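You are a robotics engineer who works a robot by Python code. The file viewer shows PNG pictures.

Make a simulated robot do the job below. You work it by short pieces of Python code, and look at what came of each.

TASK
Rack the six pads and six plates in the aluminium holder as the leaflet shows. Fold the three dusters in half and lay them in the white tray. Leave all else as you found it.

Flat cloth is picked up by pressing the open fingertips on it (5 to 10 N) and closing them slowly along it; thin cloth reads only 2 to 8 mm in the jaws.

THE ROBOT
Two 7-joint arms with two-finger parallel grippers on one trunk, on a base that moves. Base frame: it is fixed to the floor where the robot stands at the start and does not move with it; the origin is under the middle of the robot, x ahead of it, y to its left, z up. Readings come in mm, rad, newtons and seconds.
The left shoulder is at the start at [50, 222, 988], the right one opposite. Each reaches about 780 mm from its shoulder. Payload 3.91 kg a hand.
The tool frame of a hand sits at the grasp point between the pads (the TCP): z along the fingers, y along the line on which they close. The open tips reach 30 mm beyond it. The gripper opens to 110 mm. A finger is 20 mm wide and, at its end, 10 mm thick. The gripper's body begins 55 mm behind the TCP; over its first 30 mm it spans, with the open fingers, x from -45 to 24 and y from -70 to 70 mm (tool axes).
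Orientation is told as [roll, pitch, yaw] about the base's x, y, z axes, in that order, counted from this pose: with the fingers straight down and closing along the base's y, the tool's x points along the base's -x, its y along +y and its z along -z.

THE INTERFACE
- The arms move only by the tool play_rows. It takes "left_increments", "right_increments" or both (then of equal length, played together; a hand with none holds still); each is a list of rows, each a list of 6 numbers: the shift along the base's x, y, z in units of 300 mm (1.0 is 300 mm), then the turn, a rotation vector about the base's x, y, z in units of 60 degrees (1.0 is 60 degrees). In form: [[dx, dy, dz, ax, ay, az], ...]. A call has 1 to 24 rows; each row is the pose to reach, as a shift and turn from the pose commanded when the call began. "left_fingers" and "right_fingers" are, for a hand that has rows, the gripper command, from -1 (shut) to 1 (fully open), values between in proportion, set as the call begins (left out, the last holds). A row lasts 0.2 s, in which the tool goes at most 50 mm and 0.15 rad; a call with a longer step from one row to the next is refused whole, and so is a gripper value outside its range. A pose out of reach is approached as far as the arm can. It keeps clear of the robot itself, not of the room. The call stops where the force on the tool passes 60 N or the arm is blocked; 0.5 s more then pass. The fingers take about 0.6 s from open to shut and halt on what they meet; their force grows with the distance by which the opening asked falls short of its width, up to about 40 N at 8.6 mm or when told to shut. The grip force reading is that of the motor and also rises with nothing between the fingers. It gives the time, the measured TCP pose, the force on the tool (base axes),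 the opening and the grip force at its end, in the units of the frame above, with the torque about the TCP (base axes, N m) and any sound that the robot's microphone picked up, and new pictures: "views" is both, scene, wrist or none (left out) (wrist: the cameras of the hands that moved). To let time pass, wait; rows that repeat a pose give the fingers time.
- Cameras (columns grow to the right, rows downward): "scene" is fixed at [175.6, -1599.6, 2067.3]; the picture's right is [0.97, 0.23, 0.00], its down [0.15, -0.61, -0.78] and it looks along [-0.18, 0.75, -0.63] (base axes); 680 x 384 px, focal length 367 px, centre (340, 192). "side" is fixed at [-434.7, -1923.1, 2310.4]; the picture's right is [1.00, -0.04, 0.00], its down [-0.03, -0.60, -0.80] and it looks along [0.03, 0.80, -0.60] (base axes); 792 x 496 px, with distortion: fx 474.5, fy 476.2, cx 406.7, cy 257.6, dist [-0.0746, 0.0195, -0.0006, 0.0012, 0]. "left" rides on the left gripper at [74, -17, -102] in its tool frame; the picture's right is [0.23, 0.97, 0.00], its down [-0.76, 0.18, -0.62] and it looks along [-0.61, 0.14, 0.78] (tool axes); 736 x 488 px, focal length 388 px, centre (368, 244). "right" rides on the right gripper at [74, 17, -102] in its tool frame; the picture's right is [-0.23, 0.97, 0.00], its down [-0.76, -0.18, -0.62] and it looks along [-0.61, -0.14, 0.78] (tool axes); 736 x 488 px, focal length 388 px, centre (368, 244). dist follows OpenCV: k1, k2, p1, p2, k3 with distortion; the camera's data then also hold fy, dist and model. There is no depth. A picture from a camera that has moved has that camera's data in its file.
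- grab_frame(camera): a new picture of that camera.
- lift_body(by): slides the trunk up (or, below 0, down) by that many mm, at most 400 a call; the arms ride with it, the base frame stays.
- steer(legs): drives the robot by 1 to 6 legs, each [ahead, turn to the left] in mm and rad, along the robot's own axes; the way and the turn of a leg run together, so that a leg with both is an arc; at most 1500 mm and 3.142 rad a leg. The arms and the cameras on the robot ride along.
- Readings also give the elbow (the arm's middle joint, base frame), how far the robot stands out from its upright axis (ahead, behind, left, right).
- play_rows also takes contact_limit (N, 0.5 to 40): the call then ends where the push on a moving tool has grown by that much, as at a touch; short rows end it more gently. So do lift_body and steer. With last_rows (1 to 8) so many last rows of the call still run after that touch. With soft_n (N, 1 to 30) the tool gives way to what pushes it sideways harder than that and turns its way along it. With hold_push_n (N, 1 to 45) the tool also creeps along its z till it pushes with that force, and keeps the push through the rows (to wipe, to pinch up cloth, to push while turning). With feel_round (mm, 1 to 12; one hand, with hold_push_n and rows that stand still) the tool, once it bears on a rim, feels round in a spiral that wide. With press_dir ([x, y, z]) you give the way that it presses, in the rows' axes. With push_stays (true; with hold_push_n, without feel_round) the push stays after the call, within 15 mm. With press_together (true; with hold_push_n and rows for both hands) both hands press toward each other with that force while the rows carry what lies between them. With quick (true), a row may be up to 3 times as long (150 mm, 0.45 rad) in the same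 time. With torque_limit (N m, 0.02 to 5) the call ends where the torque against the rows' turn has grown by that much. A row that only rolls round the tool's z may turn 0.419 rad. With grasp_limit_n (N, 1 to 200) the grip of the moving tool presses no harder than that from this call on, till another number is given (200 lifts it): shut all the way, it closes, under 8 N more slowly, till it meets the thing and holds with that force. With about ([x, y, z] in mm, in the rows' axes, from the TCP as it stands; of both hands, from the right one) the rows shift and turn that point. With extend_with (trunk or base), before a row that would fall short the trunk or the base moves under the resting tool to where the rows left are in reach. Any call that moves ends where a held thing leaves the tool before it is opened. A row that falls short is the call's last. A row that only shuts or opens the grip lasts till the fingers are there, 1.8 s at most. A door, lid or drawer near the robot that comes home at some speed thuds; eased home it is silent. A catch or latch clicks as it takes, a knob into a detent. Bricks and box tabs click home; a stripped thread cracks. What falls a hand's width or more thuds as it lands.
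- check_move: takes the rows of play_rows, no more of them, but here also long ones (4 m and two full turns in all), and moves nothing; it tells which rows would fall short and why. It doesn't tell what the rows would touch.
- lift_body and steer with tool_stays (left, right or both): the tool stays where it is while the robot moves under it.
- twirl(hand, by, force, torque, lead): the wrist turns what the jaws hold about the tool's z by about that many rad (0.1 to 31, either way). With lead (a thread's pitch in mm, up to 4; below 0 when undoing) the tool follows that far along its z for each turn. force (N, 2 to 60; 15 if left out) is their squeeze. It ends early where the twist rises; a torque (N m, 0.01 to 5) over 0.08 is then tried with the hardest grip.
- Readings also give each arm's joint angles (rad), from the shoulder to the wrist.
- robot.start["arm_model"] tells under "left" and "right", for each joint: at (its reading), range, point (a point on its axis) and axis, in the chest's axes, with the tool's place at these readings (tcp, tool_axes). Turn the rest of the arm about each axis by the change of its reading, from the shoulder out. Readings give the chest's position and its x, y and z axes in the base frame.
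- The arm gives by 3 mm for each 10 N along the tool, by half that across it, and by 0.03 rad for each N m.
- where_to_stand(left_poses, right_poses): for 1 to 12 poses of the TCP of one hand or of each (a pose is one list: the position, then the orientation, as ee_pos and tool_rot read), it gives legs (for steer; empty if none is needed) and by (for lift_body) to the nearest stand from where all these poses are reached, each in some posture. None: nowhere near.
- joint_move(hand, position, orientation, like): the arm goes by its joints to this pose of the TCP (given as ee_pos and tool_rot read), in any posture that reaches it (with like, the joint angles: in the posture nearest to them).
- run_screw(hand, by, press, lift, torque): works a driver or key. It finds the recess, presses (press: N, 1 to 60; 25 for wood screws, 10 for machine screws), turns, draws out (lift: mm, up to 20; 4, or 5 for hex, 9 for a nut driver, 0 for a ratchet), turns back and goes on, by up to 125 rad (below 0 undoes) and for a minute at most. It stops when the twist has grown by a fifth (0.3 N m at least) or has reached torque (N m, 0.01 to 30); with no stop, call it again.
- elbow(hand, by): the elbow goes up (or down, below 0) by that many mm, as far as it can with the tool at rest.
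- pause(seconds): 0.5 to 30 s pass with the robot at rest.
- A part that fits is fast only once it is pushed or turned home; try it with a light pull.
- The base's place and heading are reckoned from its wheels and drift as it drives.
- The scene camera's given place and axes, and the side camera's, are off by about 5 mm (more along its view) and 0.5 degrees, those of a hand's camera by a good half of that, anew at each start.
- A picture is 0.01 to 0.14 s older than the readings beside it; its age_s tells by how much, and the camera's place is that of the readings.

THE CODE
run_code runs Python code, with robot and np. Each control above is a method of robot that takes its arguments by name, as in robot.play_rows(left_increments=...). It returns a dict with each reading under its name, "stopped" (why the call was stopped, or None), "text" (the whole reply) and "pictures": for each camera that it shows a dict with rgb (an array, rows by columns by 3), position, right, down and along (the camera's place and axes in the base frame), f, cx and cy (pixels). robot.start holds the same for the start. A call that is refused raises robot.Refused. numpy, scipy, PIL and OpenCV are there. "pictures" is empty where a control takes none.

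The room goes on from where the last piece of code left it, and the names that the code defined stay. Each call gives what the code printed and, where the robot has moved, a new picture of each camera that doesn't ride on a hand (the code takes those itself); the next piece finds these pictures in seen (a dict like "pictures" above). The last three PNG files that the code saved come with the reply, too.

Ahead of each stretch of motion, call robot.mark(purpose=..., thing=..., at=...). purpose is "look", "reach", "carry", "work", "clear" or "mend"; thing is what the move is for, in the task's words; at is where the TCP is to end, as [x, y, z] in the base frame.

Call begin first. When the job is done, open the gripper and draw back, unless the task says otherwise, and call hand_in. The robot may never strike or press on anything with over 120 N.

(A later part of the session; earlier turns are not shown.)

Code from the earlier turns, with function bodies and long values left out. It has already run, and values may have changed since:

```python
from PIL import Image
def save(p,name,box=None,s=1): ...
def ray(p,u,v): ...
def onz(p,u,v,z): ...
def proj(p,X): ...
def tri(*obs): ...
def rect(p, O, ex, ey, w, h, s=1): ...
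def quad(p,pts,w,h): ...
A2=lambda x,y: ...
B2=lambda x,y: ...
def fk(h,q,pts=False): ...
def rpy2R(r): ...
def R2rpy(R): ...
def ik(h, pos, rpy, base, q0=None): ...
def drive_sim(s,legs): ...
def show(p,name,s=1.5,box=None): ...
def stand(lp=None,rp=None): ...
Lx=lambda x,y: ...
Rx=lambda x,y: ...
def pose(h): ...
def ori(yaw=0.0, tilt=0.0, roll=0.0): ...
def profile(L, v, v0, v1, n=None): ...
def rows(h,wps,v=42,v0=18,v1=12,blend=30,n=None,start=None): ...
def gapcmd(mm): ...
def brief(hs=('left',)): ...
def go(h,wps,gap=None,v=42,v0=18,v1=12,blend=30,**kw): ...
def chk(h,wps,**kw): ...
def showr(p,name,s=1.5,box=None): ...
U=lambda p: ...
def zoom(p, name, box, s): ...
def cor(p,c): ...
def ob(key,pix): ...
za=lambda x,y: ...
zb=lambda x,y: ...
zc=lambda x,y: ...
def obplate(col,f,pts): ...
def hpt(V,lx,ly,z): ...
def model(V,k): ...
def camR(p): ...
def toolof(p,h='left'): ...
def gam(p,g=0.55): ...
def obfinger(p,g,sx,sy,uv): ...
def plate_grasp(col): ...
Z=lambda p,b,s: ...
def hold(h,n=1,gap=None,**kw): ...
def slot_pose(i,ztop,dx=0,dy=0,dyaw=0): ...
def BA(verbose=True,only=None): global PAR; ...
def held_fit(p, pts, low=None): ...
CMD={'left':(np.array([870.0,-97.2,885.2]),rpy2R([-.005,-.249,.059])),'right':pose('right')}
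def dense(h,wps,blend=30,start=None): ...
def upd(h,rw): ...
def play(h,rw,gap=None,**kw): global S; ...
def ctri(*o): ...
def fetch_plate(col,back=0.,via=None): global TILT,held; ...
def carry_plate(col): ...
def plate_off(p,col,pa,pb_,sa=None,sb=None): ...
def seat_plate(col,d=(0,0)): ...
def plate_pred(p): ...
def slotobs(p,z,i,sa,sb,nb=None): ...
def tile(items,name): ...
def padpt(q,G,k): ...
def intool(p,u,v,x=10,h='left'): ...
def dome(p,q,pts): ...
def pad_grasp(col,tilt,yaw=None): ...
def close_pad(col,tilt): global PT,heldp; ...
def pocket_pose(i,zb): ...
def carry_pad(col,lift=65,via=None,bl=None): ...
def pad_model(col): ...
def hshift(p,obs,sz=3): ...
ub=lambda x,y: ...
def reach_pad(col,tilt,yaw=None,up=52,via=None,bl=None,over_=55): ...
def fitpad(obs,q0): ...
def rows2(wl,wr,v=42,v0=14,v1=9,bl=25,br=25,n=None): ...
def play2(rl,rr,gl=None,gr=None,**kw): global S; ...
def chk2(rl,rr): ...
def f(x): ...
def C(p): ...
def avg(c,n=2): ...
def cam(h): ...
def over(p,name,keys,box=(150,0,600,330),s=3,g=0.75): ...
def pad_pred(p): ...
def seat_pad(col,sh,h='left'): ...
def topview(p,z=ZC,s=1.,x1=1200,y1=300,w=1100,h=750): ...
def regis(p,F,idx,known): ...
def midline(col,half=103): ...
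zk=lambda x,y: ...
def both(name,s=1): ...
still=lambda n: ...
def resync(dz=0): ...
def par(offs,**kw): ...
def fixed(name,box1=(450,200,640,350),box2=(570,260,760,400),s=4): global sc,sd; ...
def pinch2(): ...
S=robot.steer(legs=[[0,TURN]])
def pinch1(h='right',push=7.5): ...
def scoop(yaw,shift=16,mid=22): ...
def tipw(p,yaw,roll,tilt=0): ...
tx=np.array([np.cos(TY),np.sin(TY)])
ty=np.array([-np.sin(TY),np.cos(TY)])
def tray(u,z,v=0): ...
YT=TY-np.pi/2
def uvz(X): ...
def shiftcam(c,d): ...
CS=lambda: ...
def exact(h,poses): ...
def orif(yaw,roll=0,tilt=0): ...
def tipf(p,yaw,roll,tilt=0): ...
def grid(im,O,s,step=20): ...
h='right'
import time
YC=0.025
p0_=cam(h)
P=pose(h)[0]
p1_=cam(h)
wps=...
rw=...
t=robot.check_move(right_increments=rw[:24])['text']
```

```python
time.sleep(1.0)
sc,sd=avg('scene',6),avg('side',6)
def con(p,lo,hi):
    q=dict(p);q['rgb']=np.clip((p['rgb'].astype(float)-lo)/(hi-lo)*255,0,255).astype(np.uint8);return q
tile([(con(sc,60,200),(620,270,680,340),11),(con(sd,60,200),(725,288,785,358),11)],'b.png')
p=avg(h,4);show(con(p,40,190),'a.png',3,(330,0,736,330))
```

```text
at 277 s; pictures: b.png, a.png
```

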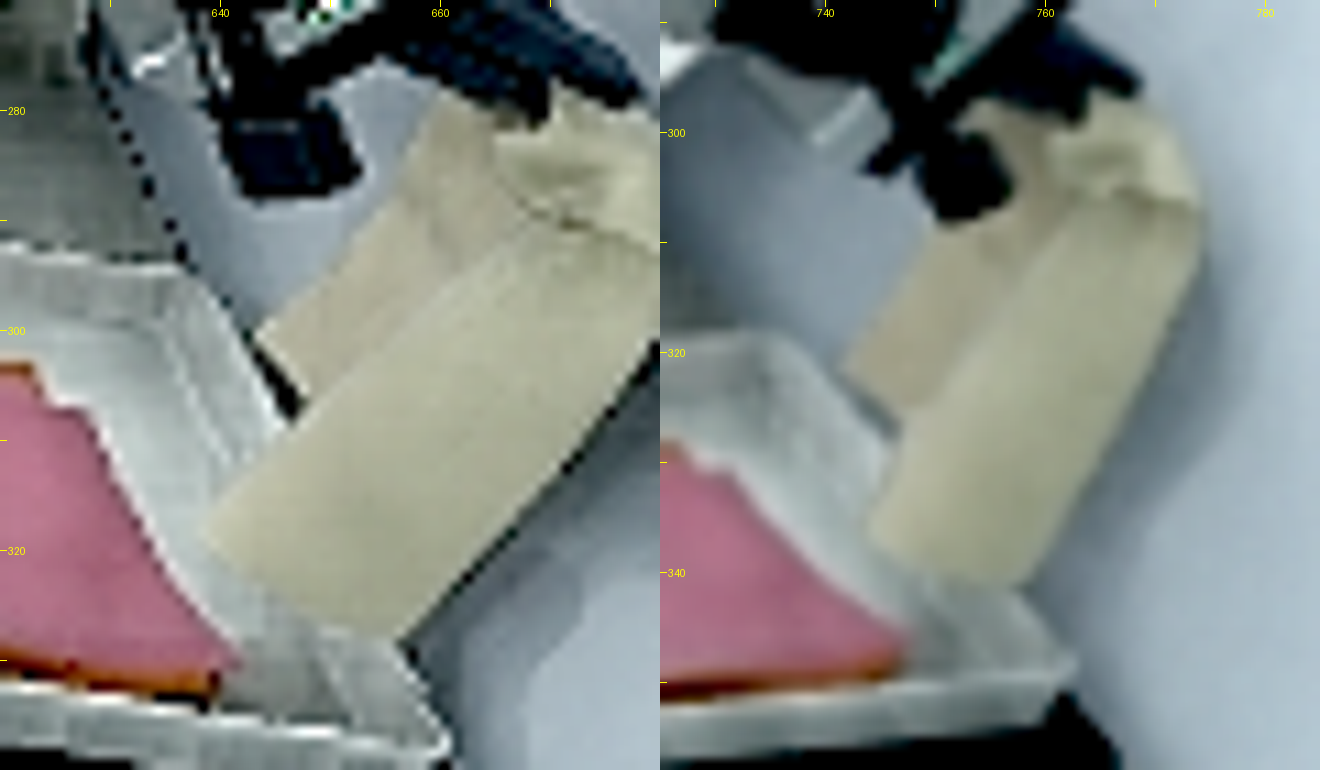

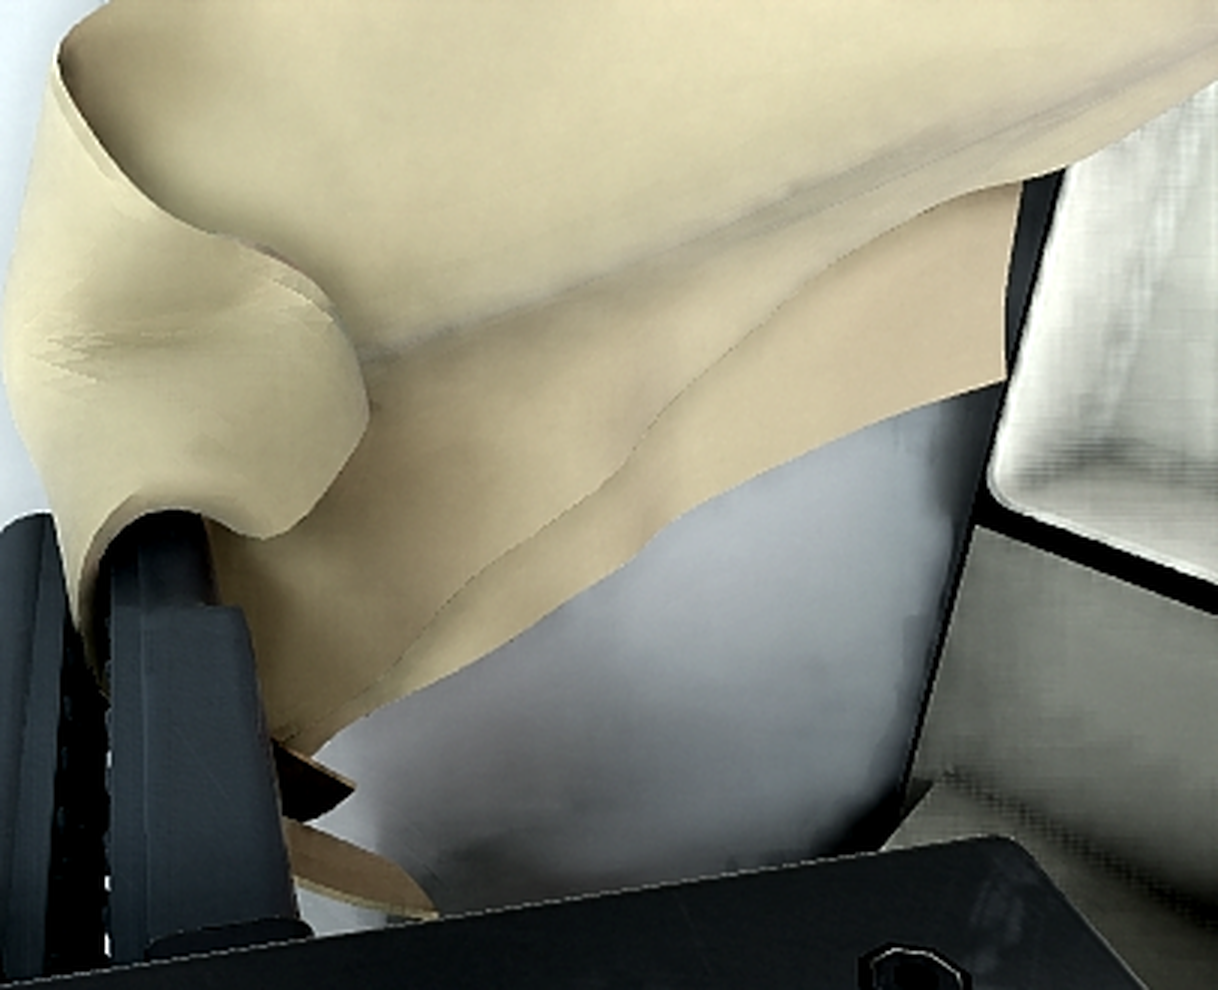

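```python
A,B=CS()
X,e=tri((A,643.2,300.3),(B,741.5,321.7),(C(p),665,126));print('top corner',uvz(X).round(0),e)
X,e=tri((A,643.2,300.3),(B,741.5,321.7));print('top corner',uvz(X).round(0),e)
for nm,a_,b_ in [('bottom corner',(638,318.5),(744,336)),('crease',(656,328),(757.5,341.5))]:
    X,e=tri((A,*a_),(B,*b_));print(nm,uvz(X).round(0),e)
    for z in (825,835,845,855): print('   ',z,uvz(onz(A,*a_,z)).round(0),uvz(onz(B,*b_,z)).round(0))
print(uvz(pose(h)[0]+pose(h)[1][:,2]*30))
```

```text
top corner [139.  51. 860.] [1.1, 0.4, 1.0]
top corner [144.  55. 855.] [0.2, 0.2]
bottom corner [ 78. -47. 874.] [2.0, 2.0]
    825 [115. -11. 825.] [131.  -3. 825.]
    835 [107. -19. 835.] [120. -11. 835.]
    845 [100. -27. 845.] [109. -20. 845.]
    855 [ 92. -35. 855.] [ 99. -28. 855.]
crease [144. -60. 849.] [0.2, 0.2]
    825 [164. -41. 825.] [170. -41. 825.]
    835 [156. -49. 835.] [159. -49. 835.]
    845 [148. -57. 845.] [149. -57. 845.]
    855 [140. -64. 855.] [138. -65. 855.]
[ 120.4    0.5 1053.4]
at 277 s; pictures: none, as the robot has not moved
```

```python
Cp=C(p)
for nm,uvs in [('free edge',[(470,210),(540,152),(607,90),(670,60),(700,48),(736,27)]),('ridge',[(455,120),(560,80),(650,45),(736,12)]),('top edge',[(450,238),(540,187),(600,150),(665,126)])]:
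    print(nm)
    for uv in uvs:
        o,d=ray(Cp,*uv);out=[]
        for u in (80,100,120,140):
            t=(u-uvz(o)[0])/(d[:2]@tx);out.append(uvz(o+t*d).round(0).tolist())
        print('  ',uv,out)
for nm,c_,uvs in [('scene sil',A,[(668,291),(658,298),(647,307),(638,318)]),('side sil',B,[(761,308),(753,317),(747,327),(744,335)])]:
    print(nm)
    for uv in uvs:
        o,d=ray(c_,*uv);out=[]
        for u in (80,100,120,140):
            t=(u-uvz(o)[0])/(d[:2]@tx);out.append(uvz(o+t*d).round(0).tolist())
        print('  ',uv,out)
```

```text
free edge
   (470, 210) [[80.0, -3.0, 1035.0], [100.0, 13.0, 1022.0], [120.0, 30.0, 1009.0], [140.0, 47.0, 996.0]]
   (540, 152) [[80.0, -13.0, 1008.0], [100.0, 2.0, 989.0], [120.0, 17.0, 970.0], [140.0, 31.0, 952.0]]
   (607, 90) [[80.0, -24.0, 983.0], [100.0, -11.0, 959.0], [120.0, 1.0, 934.0], [140.0, 13.0, 910.0]]
   (670, 60) [[80.0, -24.0, 958.0], [100.0, -12.0, 927.0], [120.0, -0.0, 897.0], [140.0, 12.0, 867.0]]
   (700, 48) [[80.0, -24.0, 945.0], [100.0, -12.0, 911.0], [120.0, 0.0, 878.0], [140.0, 12.0, 844.0]]
   (736, 27) [[80.0, -26.0, 929.0], [100.0, -14.0, 893.0], [120.0, -2.0, 856.0], [140.0, 9.0, 819.0]]
ridge
   (455, 120) [[80.0, -34.0, 1037.0], [100.0, -24.0, 1025.0], [120.0, -14.0, 1012.0], [140.0, -4.0, 1000.0]]
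   (560, 80) [[80.0, -33.0, 1002.0], [100.0, -23.0, 982.0], [120.0, -13.0, 962.0], [140.0, -2.0, 941.0]]
   (650, 45) [[80.0, -32.0, 968.0], [100.0, -22.0, 940.0], [120.0, -11.0, 912.0], [140.0, -1.0, 884.0]]
   (736, 12) [[80.0, -31.0, 932.0], [100.0, -20.0, 896.0], [120.0, -10.0, 859.0], [140.0, 1.0, 823.0]]
top edge
   (450, 238) [[80.0, 4.0, 1043.0], [100.0, 22.0, 1032.0], [120.0, 41.0, 1021.0], [140.0, 59.0, 1010.0]]
   (540, 187) [[80.0, 0.0, 1007.0], [100.0, 18.0, 988.0], [120.0, 36.0, 969.0], [140.0, 54.0, 950.0]]
   (600, 150) [[80.0, -3.0, 982.0], [100.0, 14.0, 958.0], [120.0, 31.0, 933.0], [140.0, 48.0, 908.0]]
   (665, 126) [[80.0, -0.0, 952.0], [100.0, 17.0, 921.0], [120.0, 35.0, 889.0], [140.0, 53.0, 857.0]]
scene sil
   (668, 291) [[80.0, -61.0, 1055.0], [100.0, -40.0, 1032.0], [120.0, -20.0, 1010.0], [140.0, 0.0, 988.0]]
   (658, 298) [[80.0, -51.0, 1002.0], [100.0, -30.0, 978.0], [120.0, -10.0, 955.0], [140.0, 11.0, 932.0]]
   (647, 307) [[80.0, -43.0, 937.0], [100.0, -22.0, 912.0], [120.0, -1.0, 887.0], [140.0, 19.0, 862.0]]
   (638, 318) [[80.0, -46.0, 872.0], [100.0, -25.0, 846.0], [120.0, -4.0, 819.0], [140.0, 16.0, 793.0]]
side sil
   (761, 308) [[80.0, -45.0, 1036.0], [100.0, -29.0, 1020.0], [120.0, -13.0, 1003.0], [140.0, 3.0, 986.0]]
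   (753, 317) [[80.0, -34.0, 976.0], [100.0, -18.0, 958.0], [120.0, -2.0, 941.0], [140.0, 14.0, 923.0]]
   (747, 327) [[80.0, -34.0, 917.0], [100.0, -18.0, 899.0], [120.0, -2.0, 881.0], [140.0, 15.0, 863.0]]
   (744, 335) [[80.0, -41.0, 876.0], [100.0, -25.0, 858.0], [120.0, -9.0, 839.0], [140.0, 7.0, 820.0]]
at 277 s; pictures: none, as the robot has not moved
```

```python
L=[(117,1047,3,1.15),(113,1033,8,1.15),(108,1020,12,1.13),(88,1008,13,1.08),(58,994,12,1.0),(28,969,10,.92),(-2,940,8,.83),(-28,911,6,.74),(-50,888,4,.65),(-67,871,3,.57),(-78,861,2,.52),(-83,857,2,.5)]
rw=exact(h,[tipf(tray(u,z,v),YT,r) for u,z,v,r in L])
print(robot.check_move(right_increments=rw)['text'][:300])
play(h,rw)
fixed('b.png',(545,270,675,355),(662,300,777,375),6)
p=cam(h); show(con(p,30,200),'a.png',1.5)
```

```text
every row is in reach
right t 279.6 pos [875.0, -579.3, 883.5] rot [-0.503, 0.002, 1.621] F [-1.1, 0.1, -0.9] gap 3.5 grip 10.9 
   q [-0.072, 2.035, -0.209, 1.588, -1.152, 0.803, 1.682] elbow [503.0, -604.0, 1117.0] chest z 989.3
   ["right joints allow a turn about the tool's z of: [2.094, -4.712]"]
at 280 s; pictures: scene, side, b.png, a.png
```

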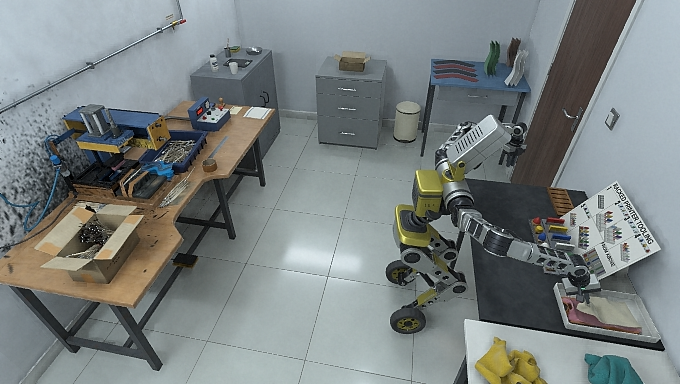

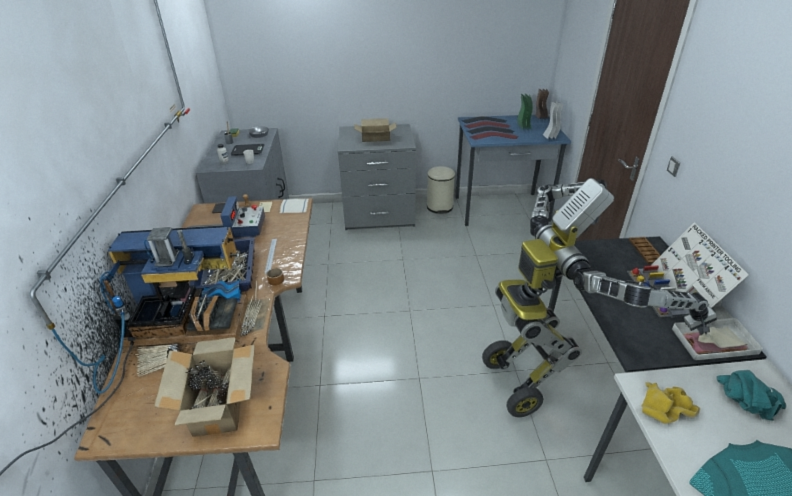

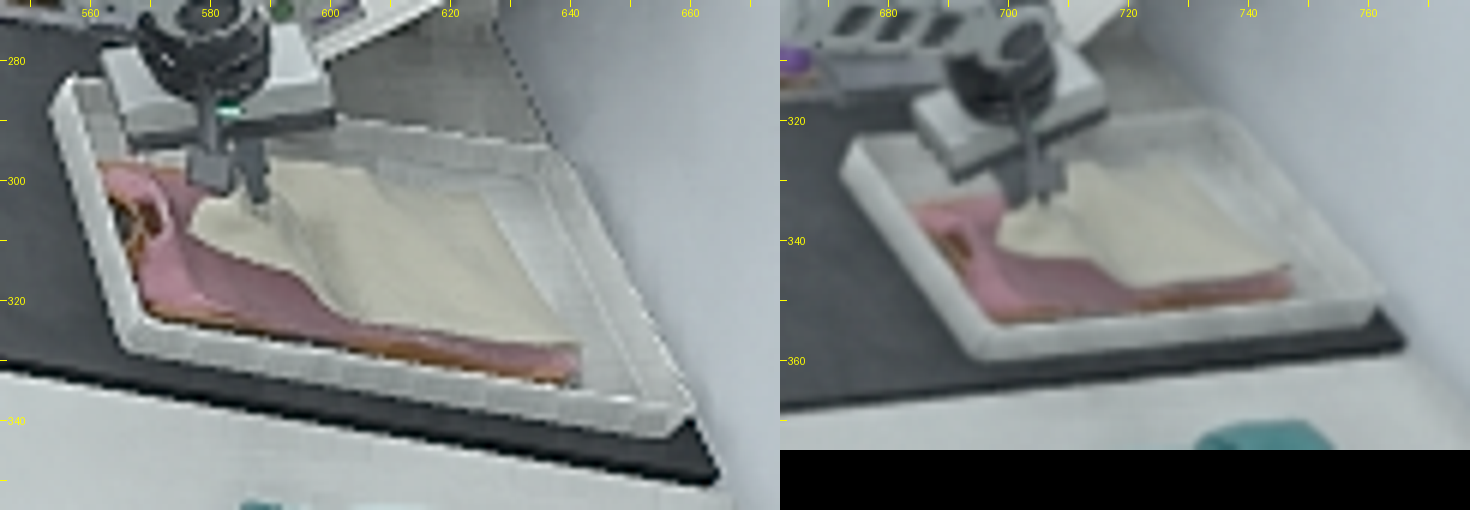

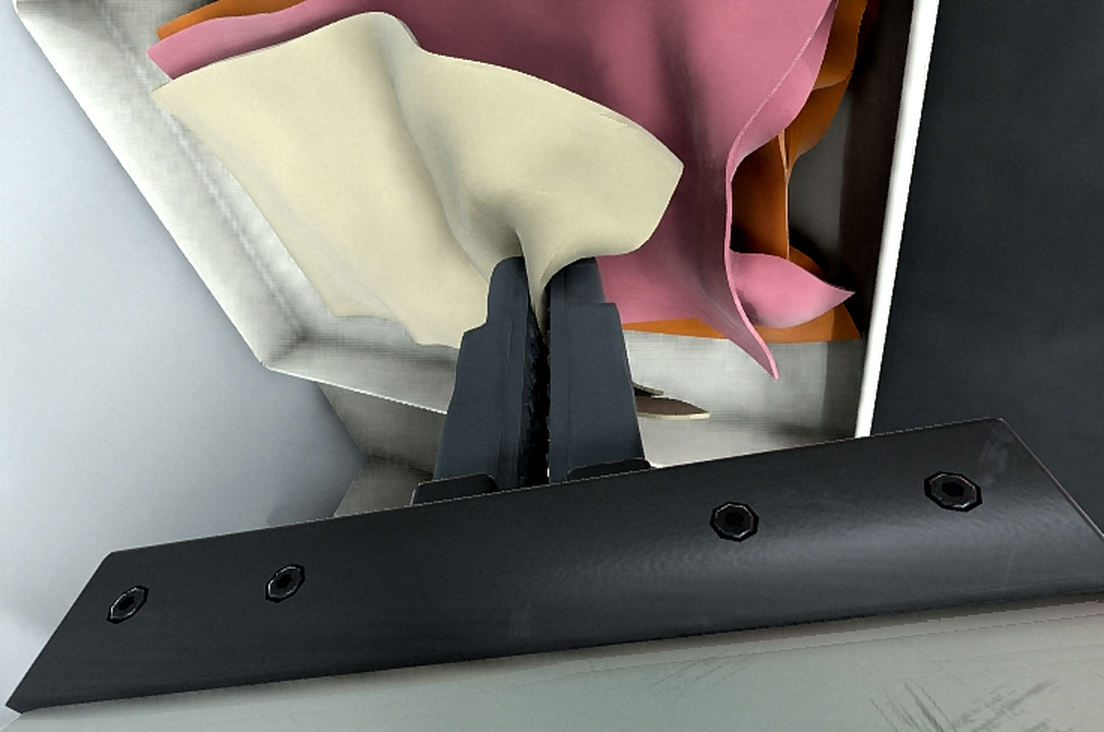

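```python
p=avg(h,6);pC=p
show(con(p,70,200),'a.png',4,(80,0,400,260))
sc,sd=avg('scene',8),avg('side',8)
tile([(con(sc,60,215),(555,285,650,340),9),(con(sd,60,215),(678,315,755,360),9)],'b.png')
Cp=C(p)
for nm,uv in [('crease far',(152,92)),('top far corner',(330,315)),('edge',(395,320)),('edge',(440,345))]:
    print(nm,uvz(onz(Cp,uv[0]/1.5,uv[1]/1.5,811)).round(0))
for nm,uv in [('pink top corner',(776,379)),('pink bottom corner',(853,292)),('orange corner',(862,338))]:
    print(nm,[uvz(onz(Cp,uv[0]/1.5,uv[1]/1.5,z)).round(0).tolist() for z in (806,815,825,835,845)])
```

```text
crease far [139. -50. 811.]
top far corner [100.  67. 811.]
edge [ 49.  64. 811.]
edge [ 25.  75. 811.]
pink top corner [[-128.0, 69.0, 806.0], [-130.0, 61.0, 815.0], [-132.0, 52.0, 825.0], [-134.0, 42.0, 835.0], [-136.0, 33.0, 845.0]]
pink bottom corner [[-149.0, 31.0, 806.0], [-150.0, 25.0, 815.0], [-150.0, 18.0, 825.0], [-151.0, 11.0, 835.0], [-152.0, 5.0, 845.0]]
orange corner [[-152.0, 47.0, 806.0], [-153.0, 40.0, 815.0], [-154.0, 32.0, 825.0], [-154.0, 25.0, 835.0], [-155.0, 17.0, 845.0]]
at 280 s; pictures: a.png, b.png
```

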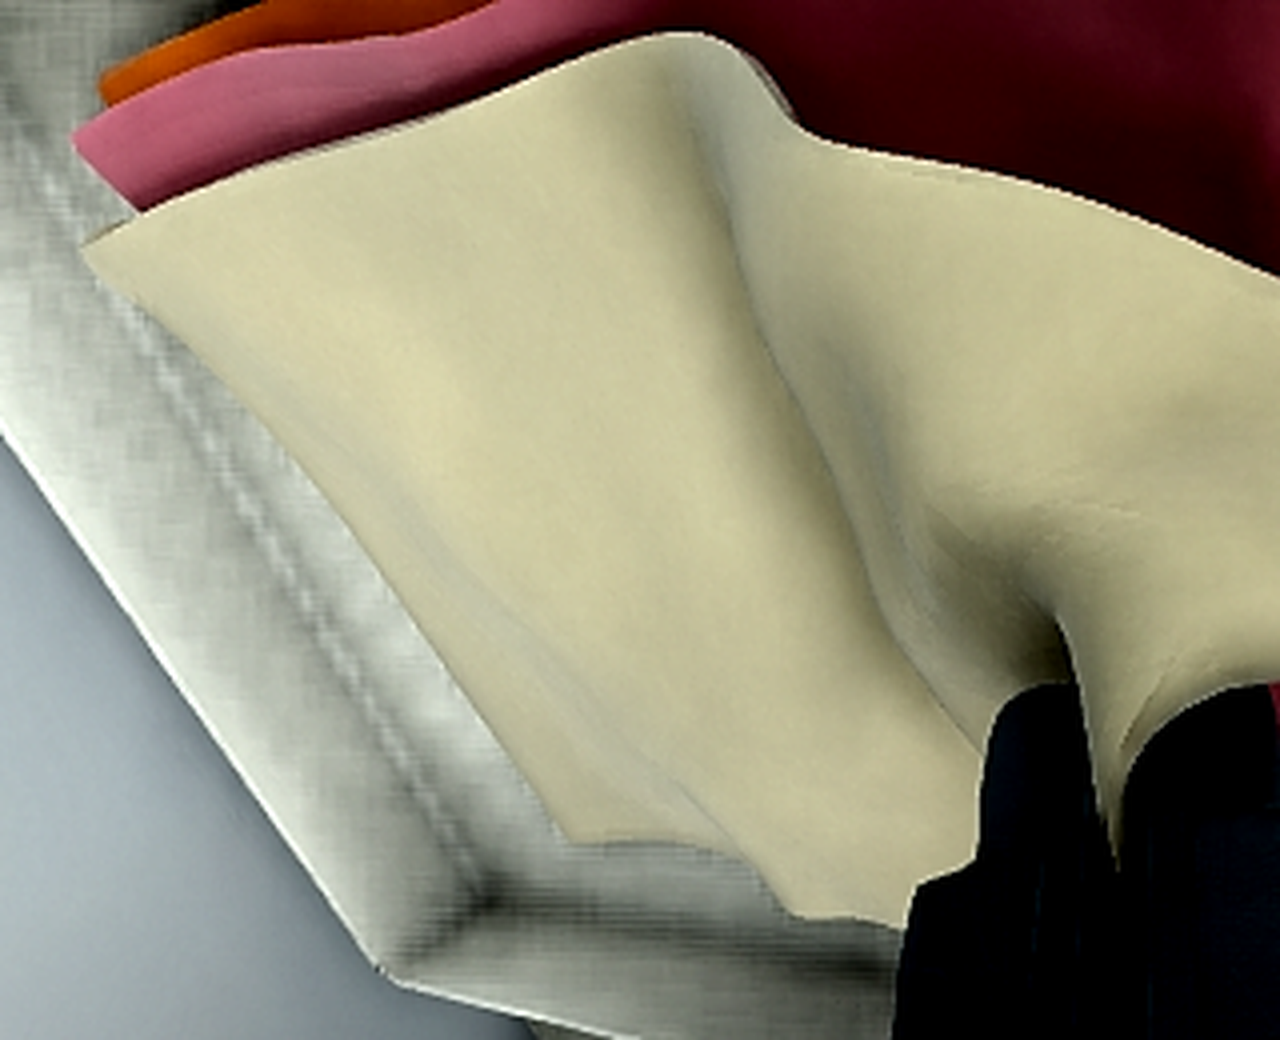

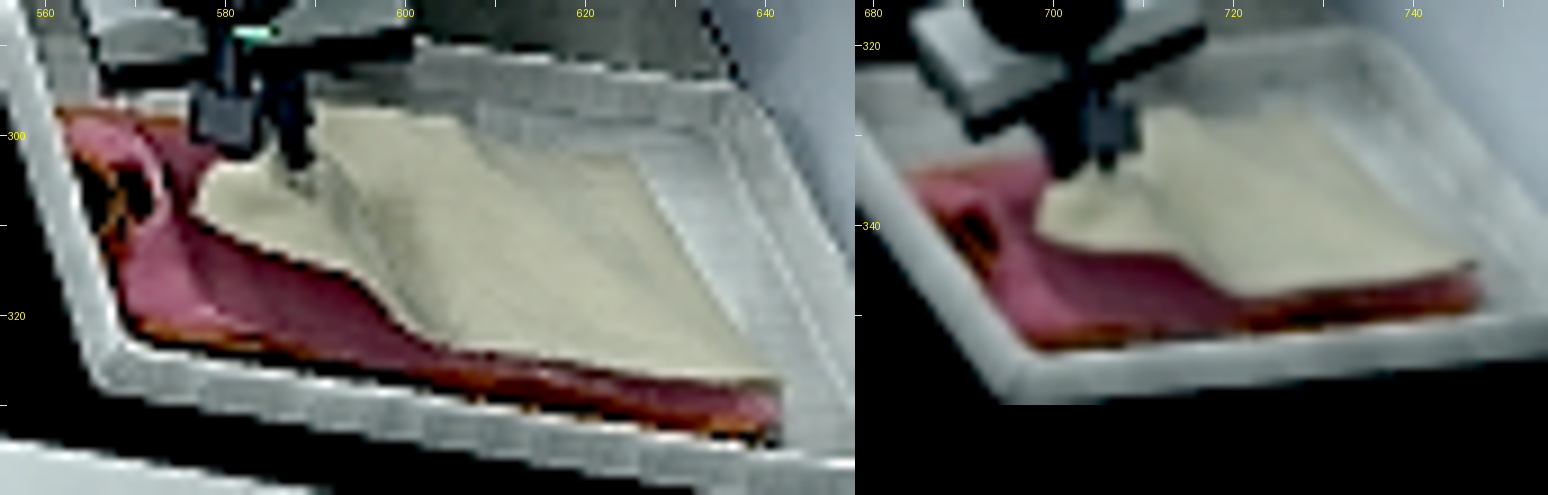

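```python
A,B=CS()
for nm,a_,b_,c_ in [('crease far',(641.6,327.3),(747,344.3),(80+80/4,247/4)),('top far',(625.5,302),(728,327),(80+570/4,840/4)),('bump at edge',(606,298),(714,327.3),(80+795/4,915/4)),
                    ('crease near corner',(576,308),(698,339),(682/1.5,165/1.5))]:
    X,e=tri((A,*a_),(B,*b_),(Cp,*c_));print(nm,uvz(X).round(0),e)
def rtray(c_,z=812,s=3): return rect(c_,tray(-165,z,105),np.r_[tx,0],-np.r_[ty,0],330,205,s)
Image.fromarray(np.vstack([rtray(con(A,60,215)),rtray(con(Cp,50,200))])).save('a.png')
```

```text
crease far [110. -52. 827.] [1.3, 0.3, 1.0]
top far [115.  78. 802.] [1.3, 1.2, 1.6]
bump at edge [ 36.  73. 815.] [0.5, 0.9, 0.4]
crease near corner [-122.  -31.  861.] [3.5, 3.3, 0.3]
at 280 s; pictures: a.png
```

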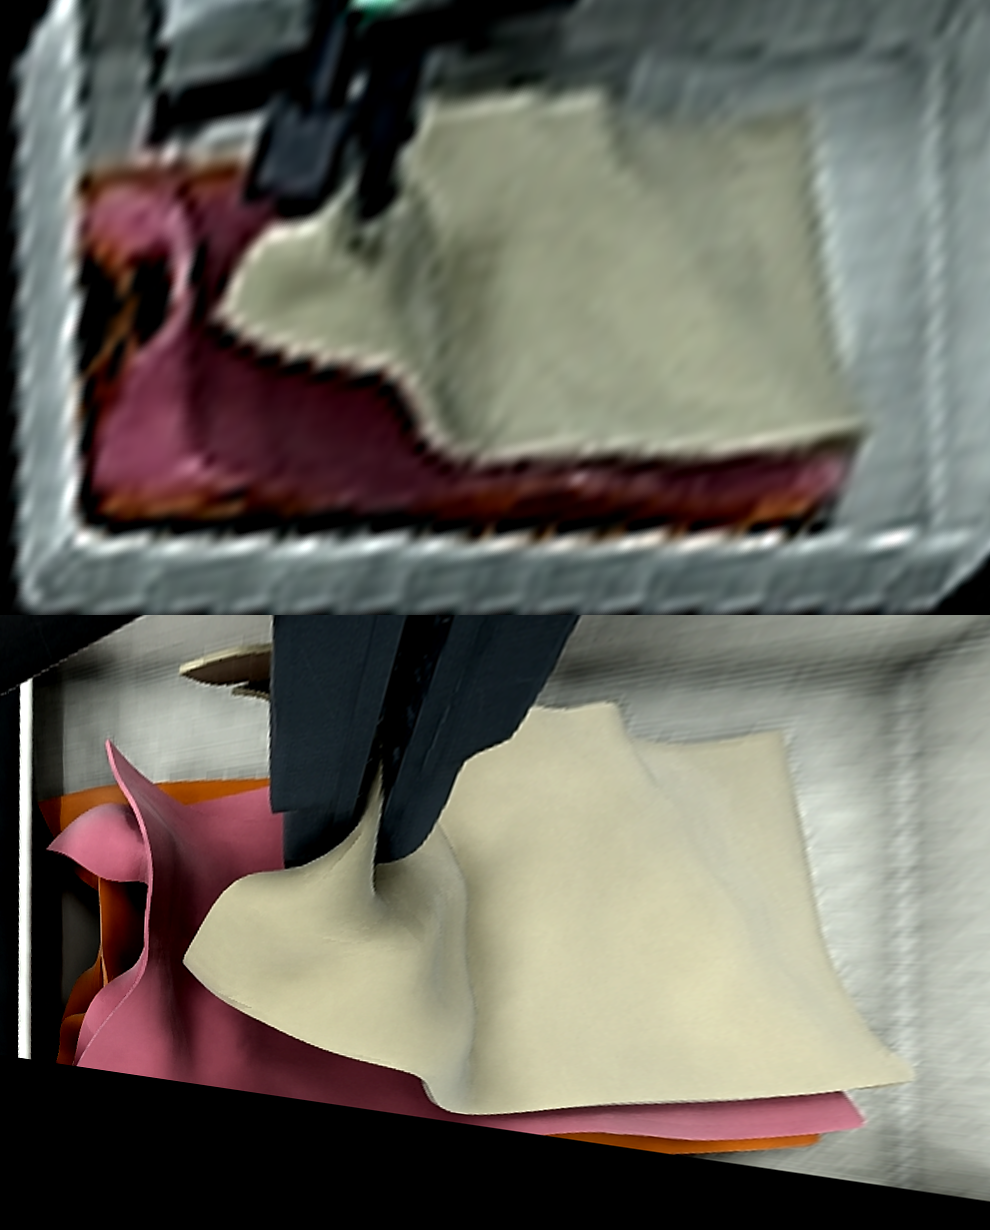

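```python
robot.mark(purpose='mend',thing='cream duster',at=[float(x) for x in tipf(tray(40,972,10),YT,0.95)[0]])
L=[(-76,864,2,.53),(-60,882,3,.6),(-36,907,5,.7),(-8,934,7,.81),(18,956,9,.89),(34,968,10,.93),(40,972,10,.95)]
play(h,exact(h,[tipf(tray(u,z,v),YT,r) for u,z,v,r in L]))
p=avg(h,4); show(con(p,30,200),'a.png',1.5)
sc,sd=avg('scene',6),avg('side',6)
tile([(con(sc,60,215),(585,270,665,340),9),(con(sd,60,215),(700,295,770,360),9)],'b.png')
```

```text
right t 281.5 pos [987.6, -565.9, 989.3] rot [-0.95, -0.004, 1.623] F [-3.1, -0.9, -2.4] gap 3.5 grip 11.8 
   q [-0.384, 2.087, 0.178, 1.328, -1.103, 0.513, 1.646] elbow [546.0, -583.0, 1121.0] chest z 989.3
   ["right joints allow a turn about the tool's z of: [2.443, -4.712]"]
at 282 s; pictures: scene, side, a.png, b.png
```

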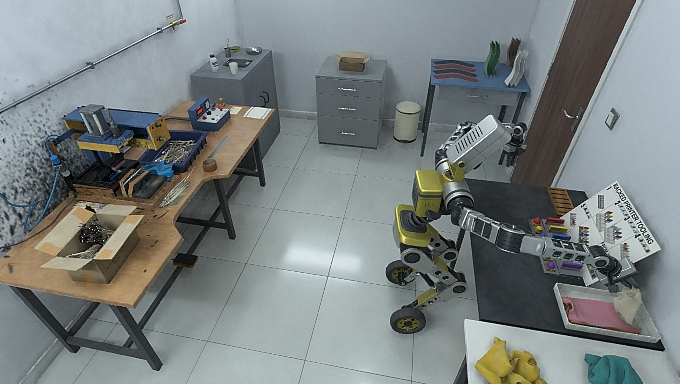

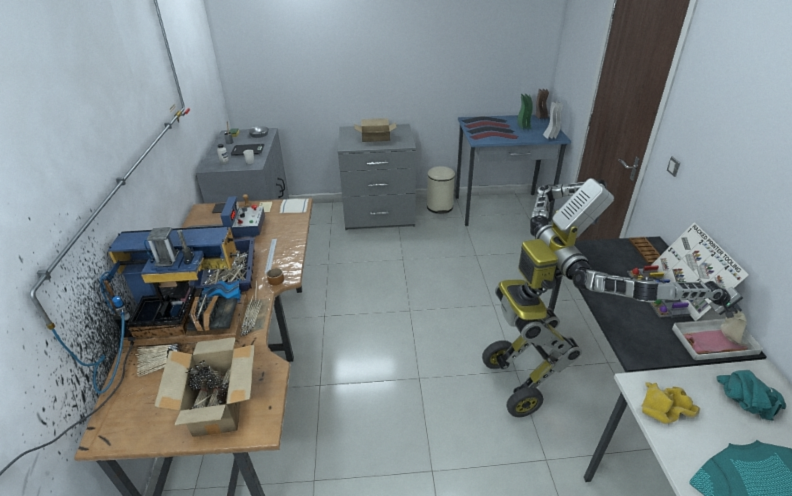

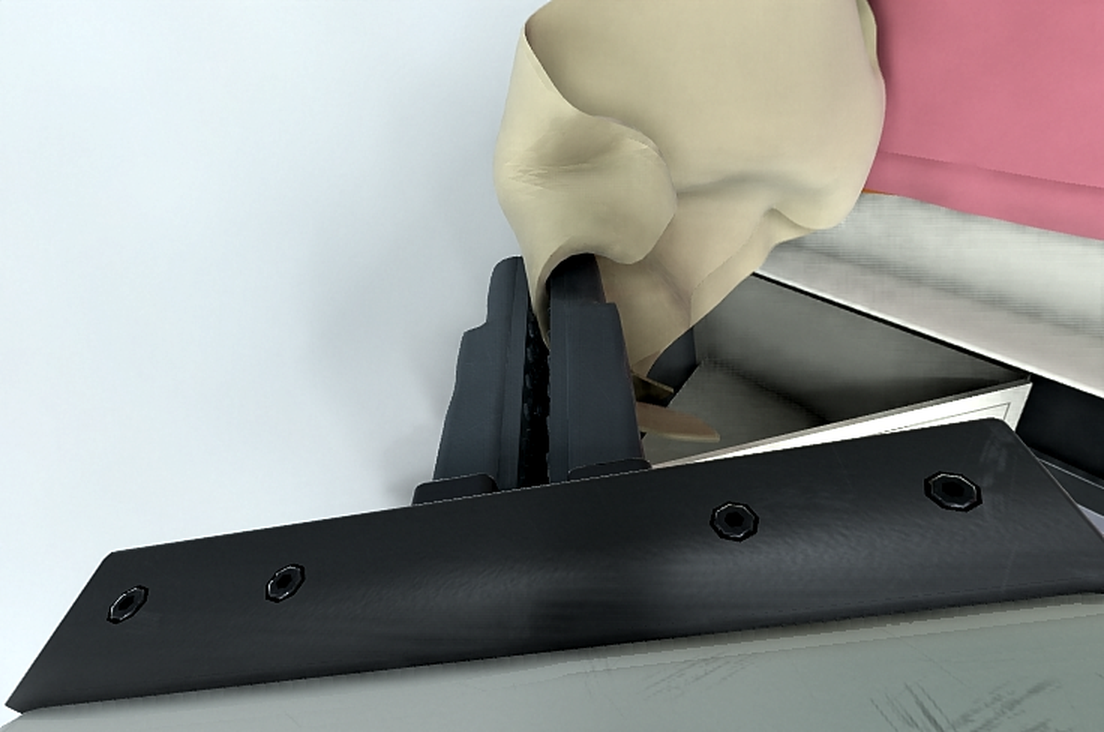

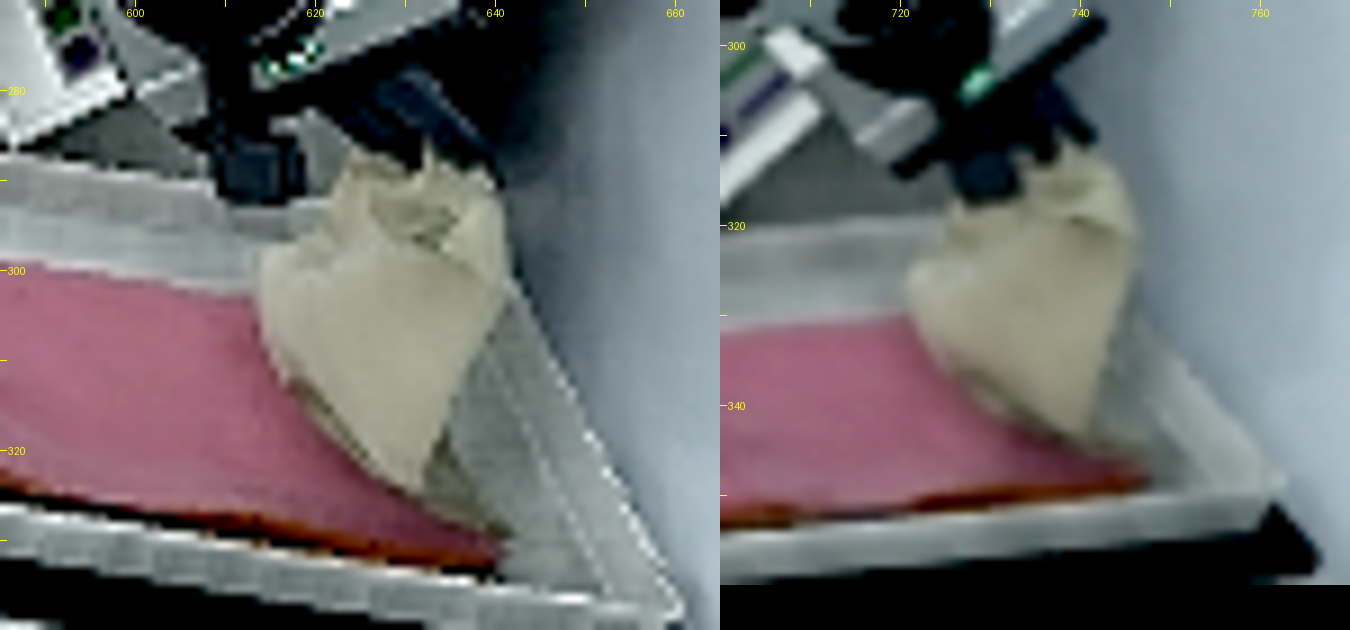

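```python
p=avg(h,8);pD=p
show(con(p,50,190),'a.png',5,(420,0,640,220))
sc,sd=avg('scene',12),avg('side',12)
tile([(con(sc,70,190),(608,285,650,335),17),(con(sd,70,190),(715,312,755,355),17)],'b.png')
Cp=C(p);A,B=CS()
for nm,a_,b_,c_ in [('belly +y',(613.5,298.5),(721,326),(845/1.5,218/1.5)),('lobe',(617,312),(726,336),(876/1.5,55/1.5))]:
    X,e=tri((A,*a_),(B,*b_),(Cp,*c_));print(nm,uvz(X).round(0),e)
for nm,a_,b_ in [('crease belly',(631,324),(739.5,343.5)),('crease far',(641.6,329),(747,346))]:
    X,e=tri((A,*a_),(B,*b_));print(nm,uvz(X).round(0),e)
```

```text
belly +y [ 37.  45. 851.] [0.8, 1.0, 1.0]
lobe [ 40.  -4. 835.] [0.8, 1.7, 1.0]
crease belly [ 74. -48. 833.] [0.5, 0.5]
crease far [118. -49. 813.] [1.1, 1.1]
at 282 s; pictures: a.png, b.png
```

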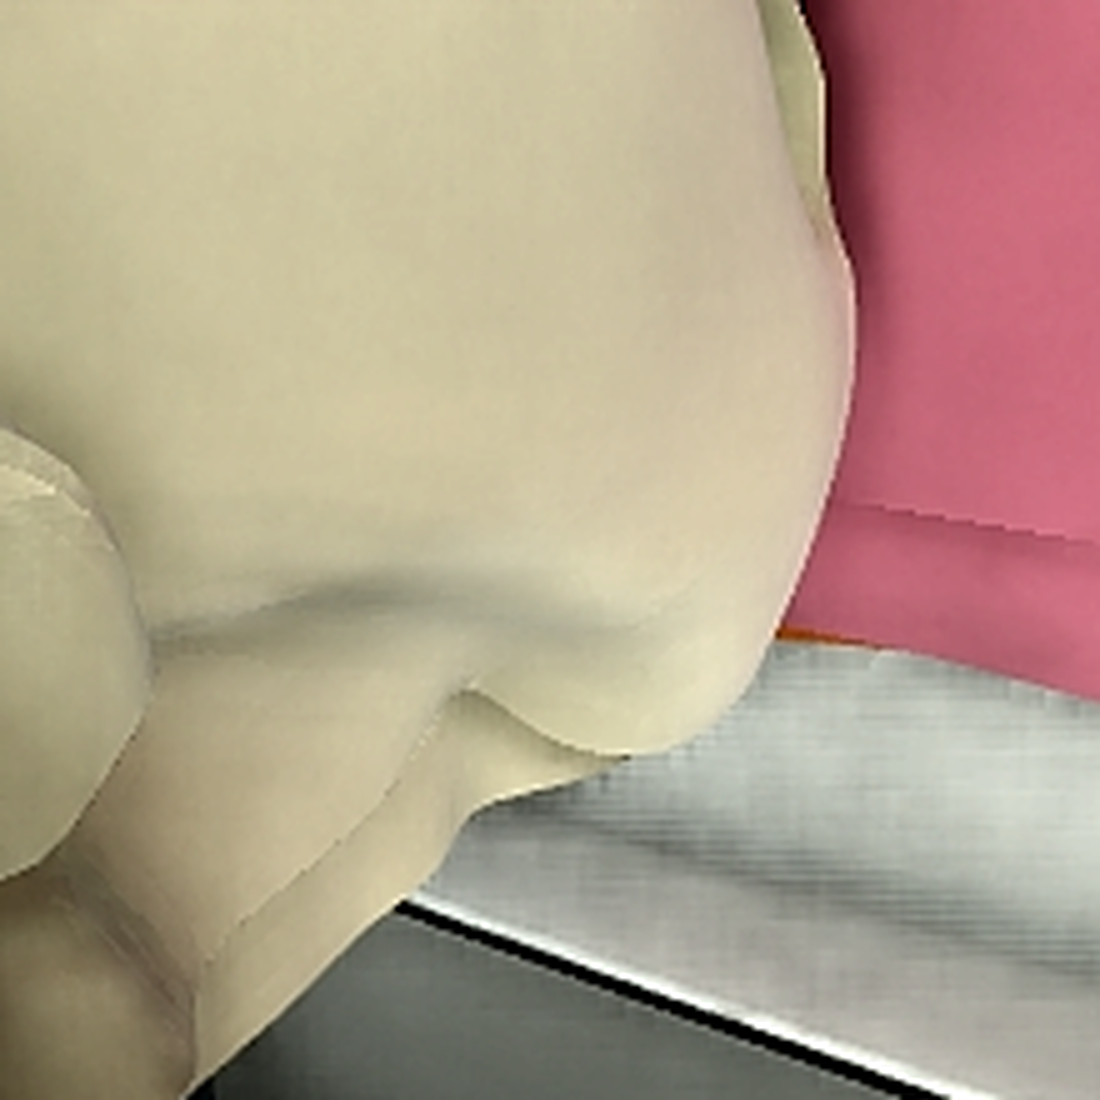

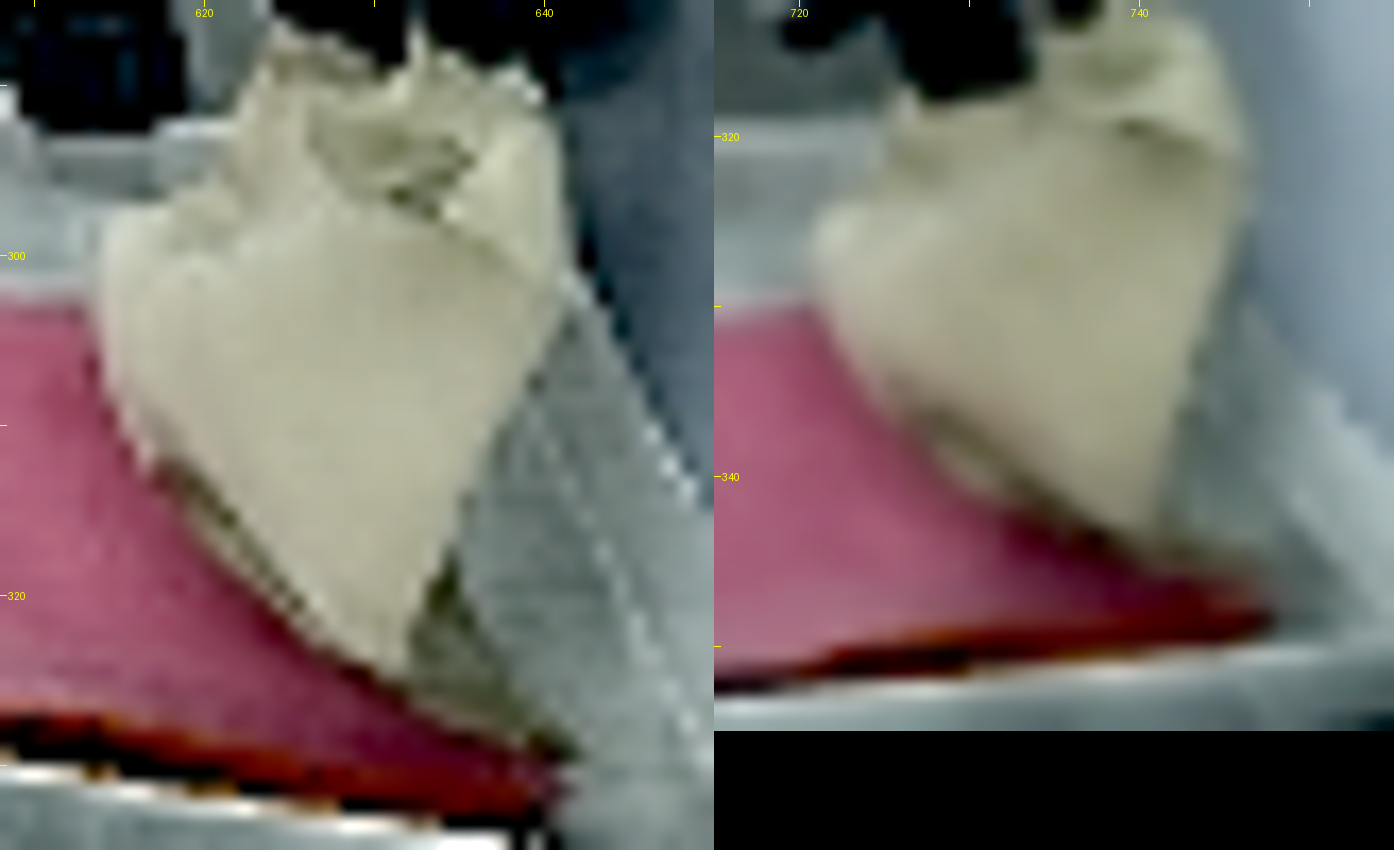

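```python
robot.mark(purpose='mend',thing='cream duster',at=[float(x) for x in tipf(tray(88,1046,10),YT,0.92)[0]])
L=[(48,982,10,.95),(62,1000,10,.95),(76,1020,10,.94),(85,1037,10,.93),(88,1046,10,.92)]
rw=exact(h,[tipf(tray(u,z,v),YT,r) for u,z,v,r in L]);t=robot.check_move(right_increments=rw)['text'];print(t[:200])
if t.startswith('every'):
    play(h,rw);time.sleep(1.2)
    p=avg(h,4); show(con(p,30,200),'a.png',1.5)
    sc,sd=avg('scene',8),avg('side',8)
    tile([(con(sc,60,205),(610,265,680,340),10),(con(sd,60,205),(715,285,785,360),10)],'b.png')
```

```text
every row is in reach
right t 283.1 pos [1036.3, -563.6, 1064.0] rot [-0.923, -0.002, 1.621] F [-2.5, 1.2, -1.7] gap 3.5 grip 12.0 
   q [-0.689, 2.276, 0.487, 0.838, -0.822, 0.778, 1.393] elbow [603.0, -533.0, 1132.0] chest z 989.3
   ["right joints allow a turn about the tool's z of: [1.745, -4.363]"]
at 285 s; pictures: scene, side, a.png, b.png
```

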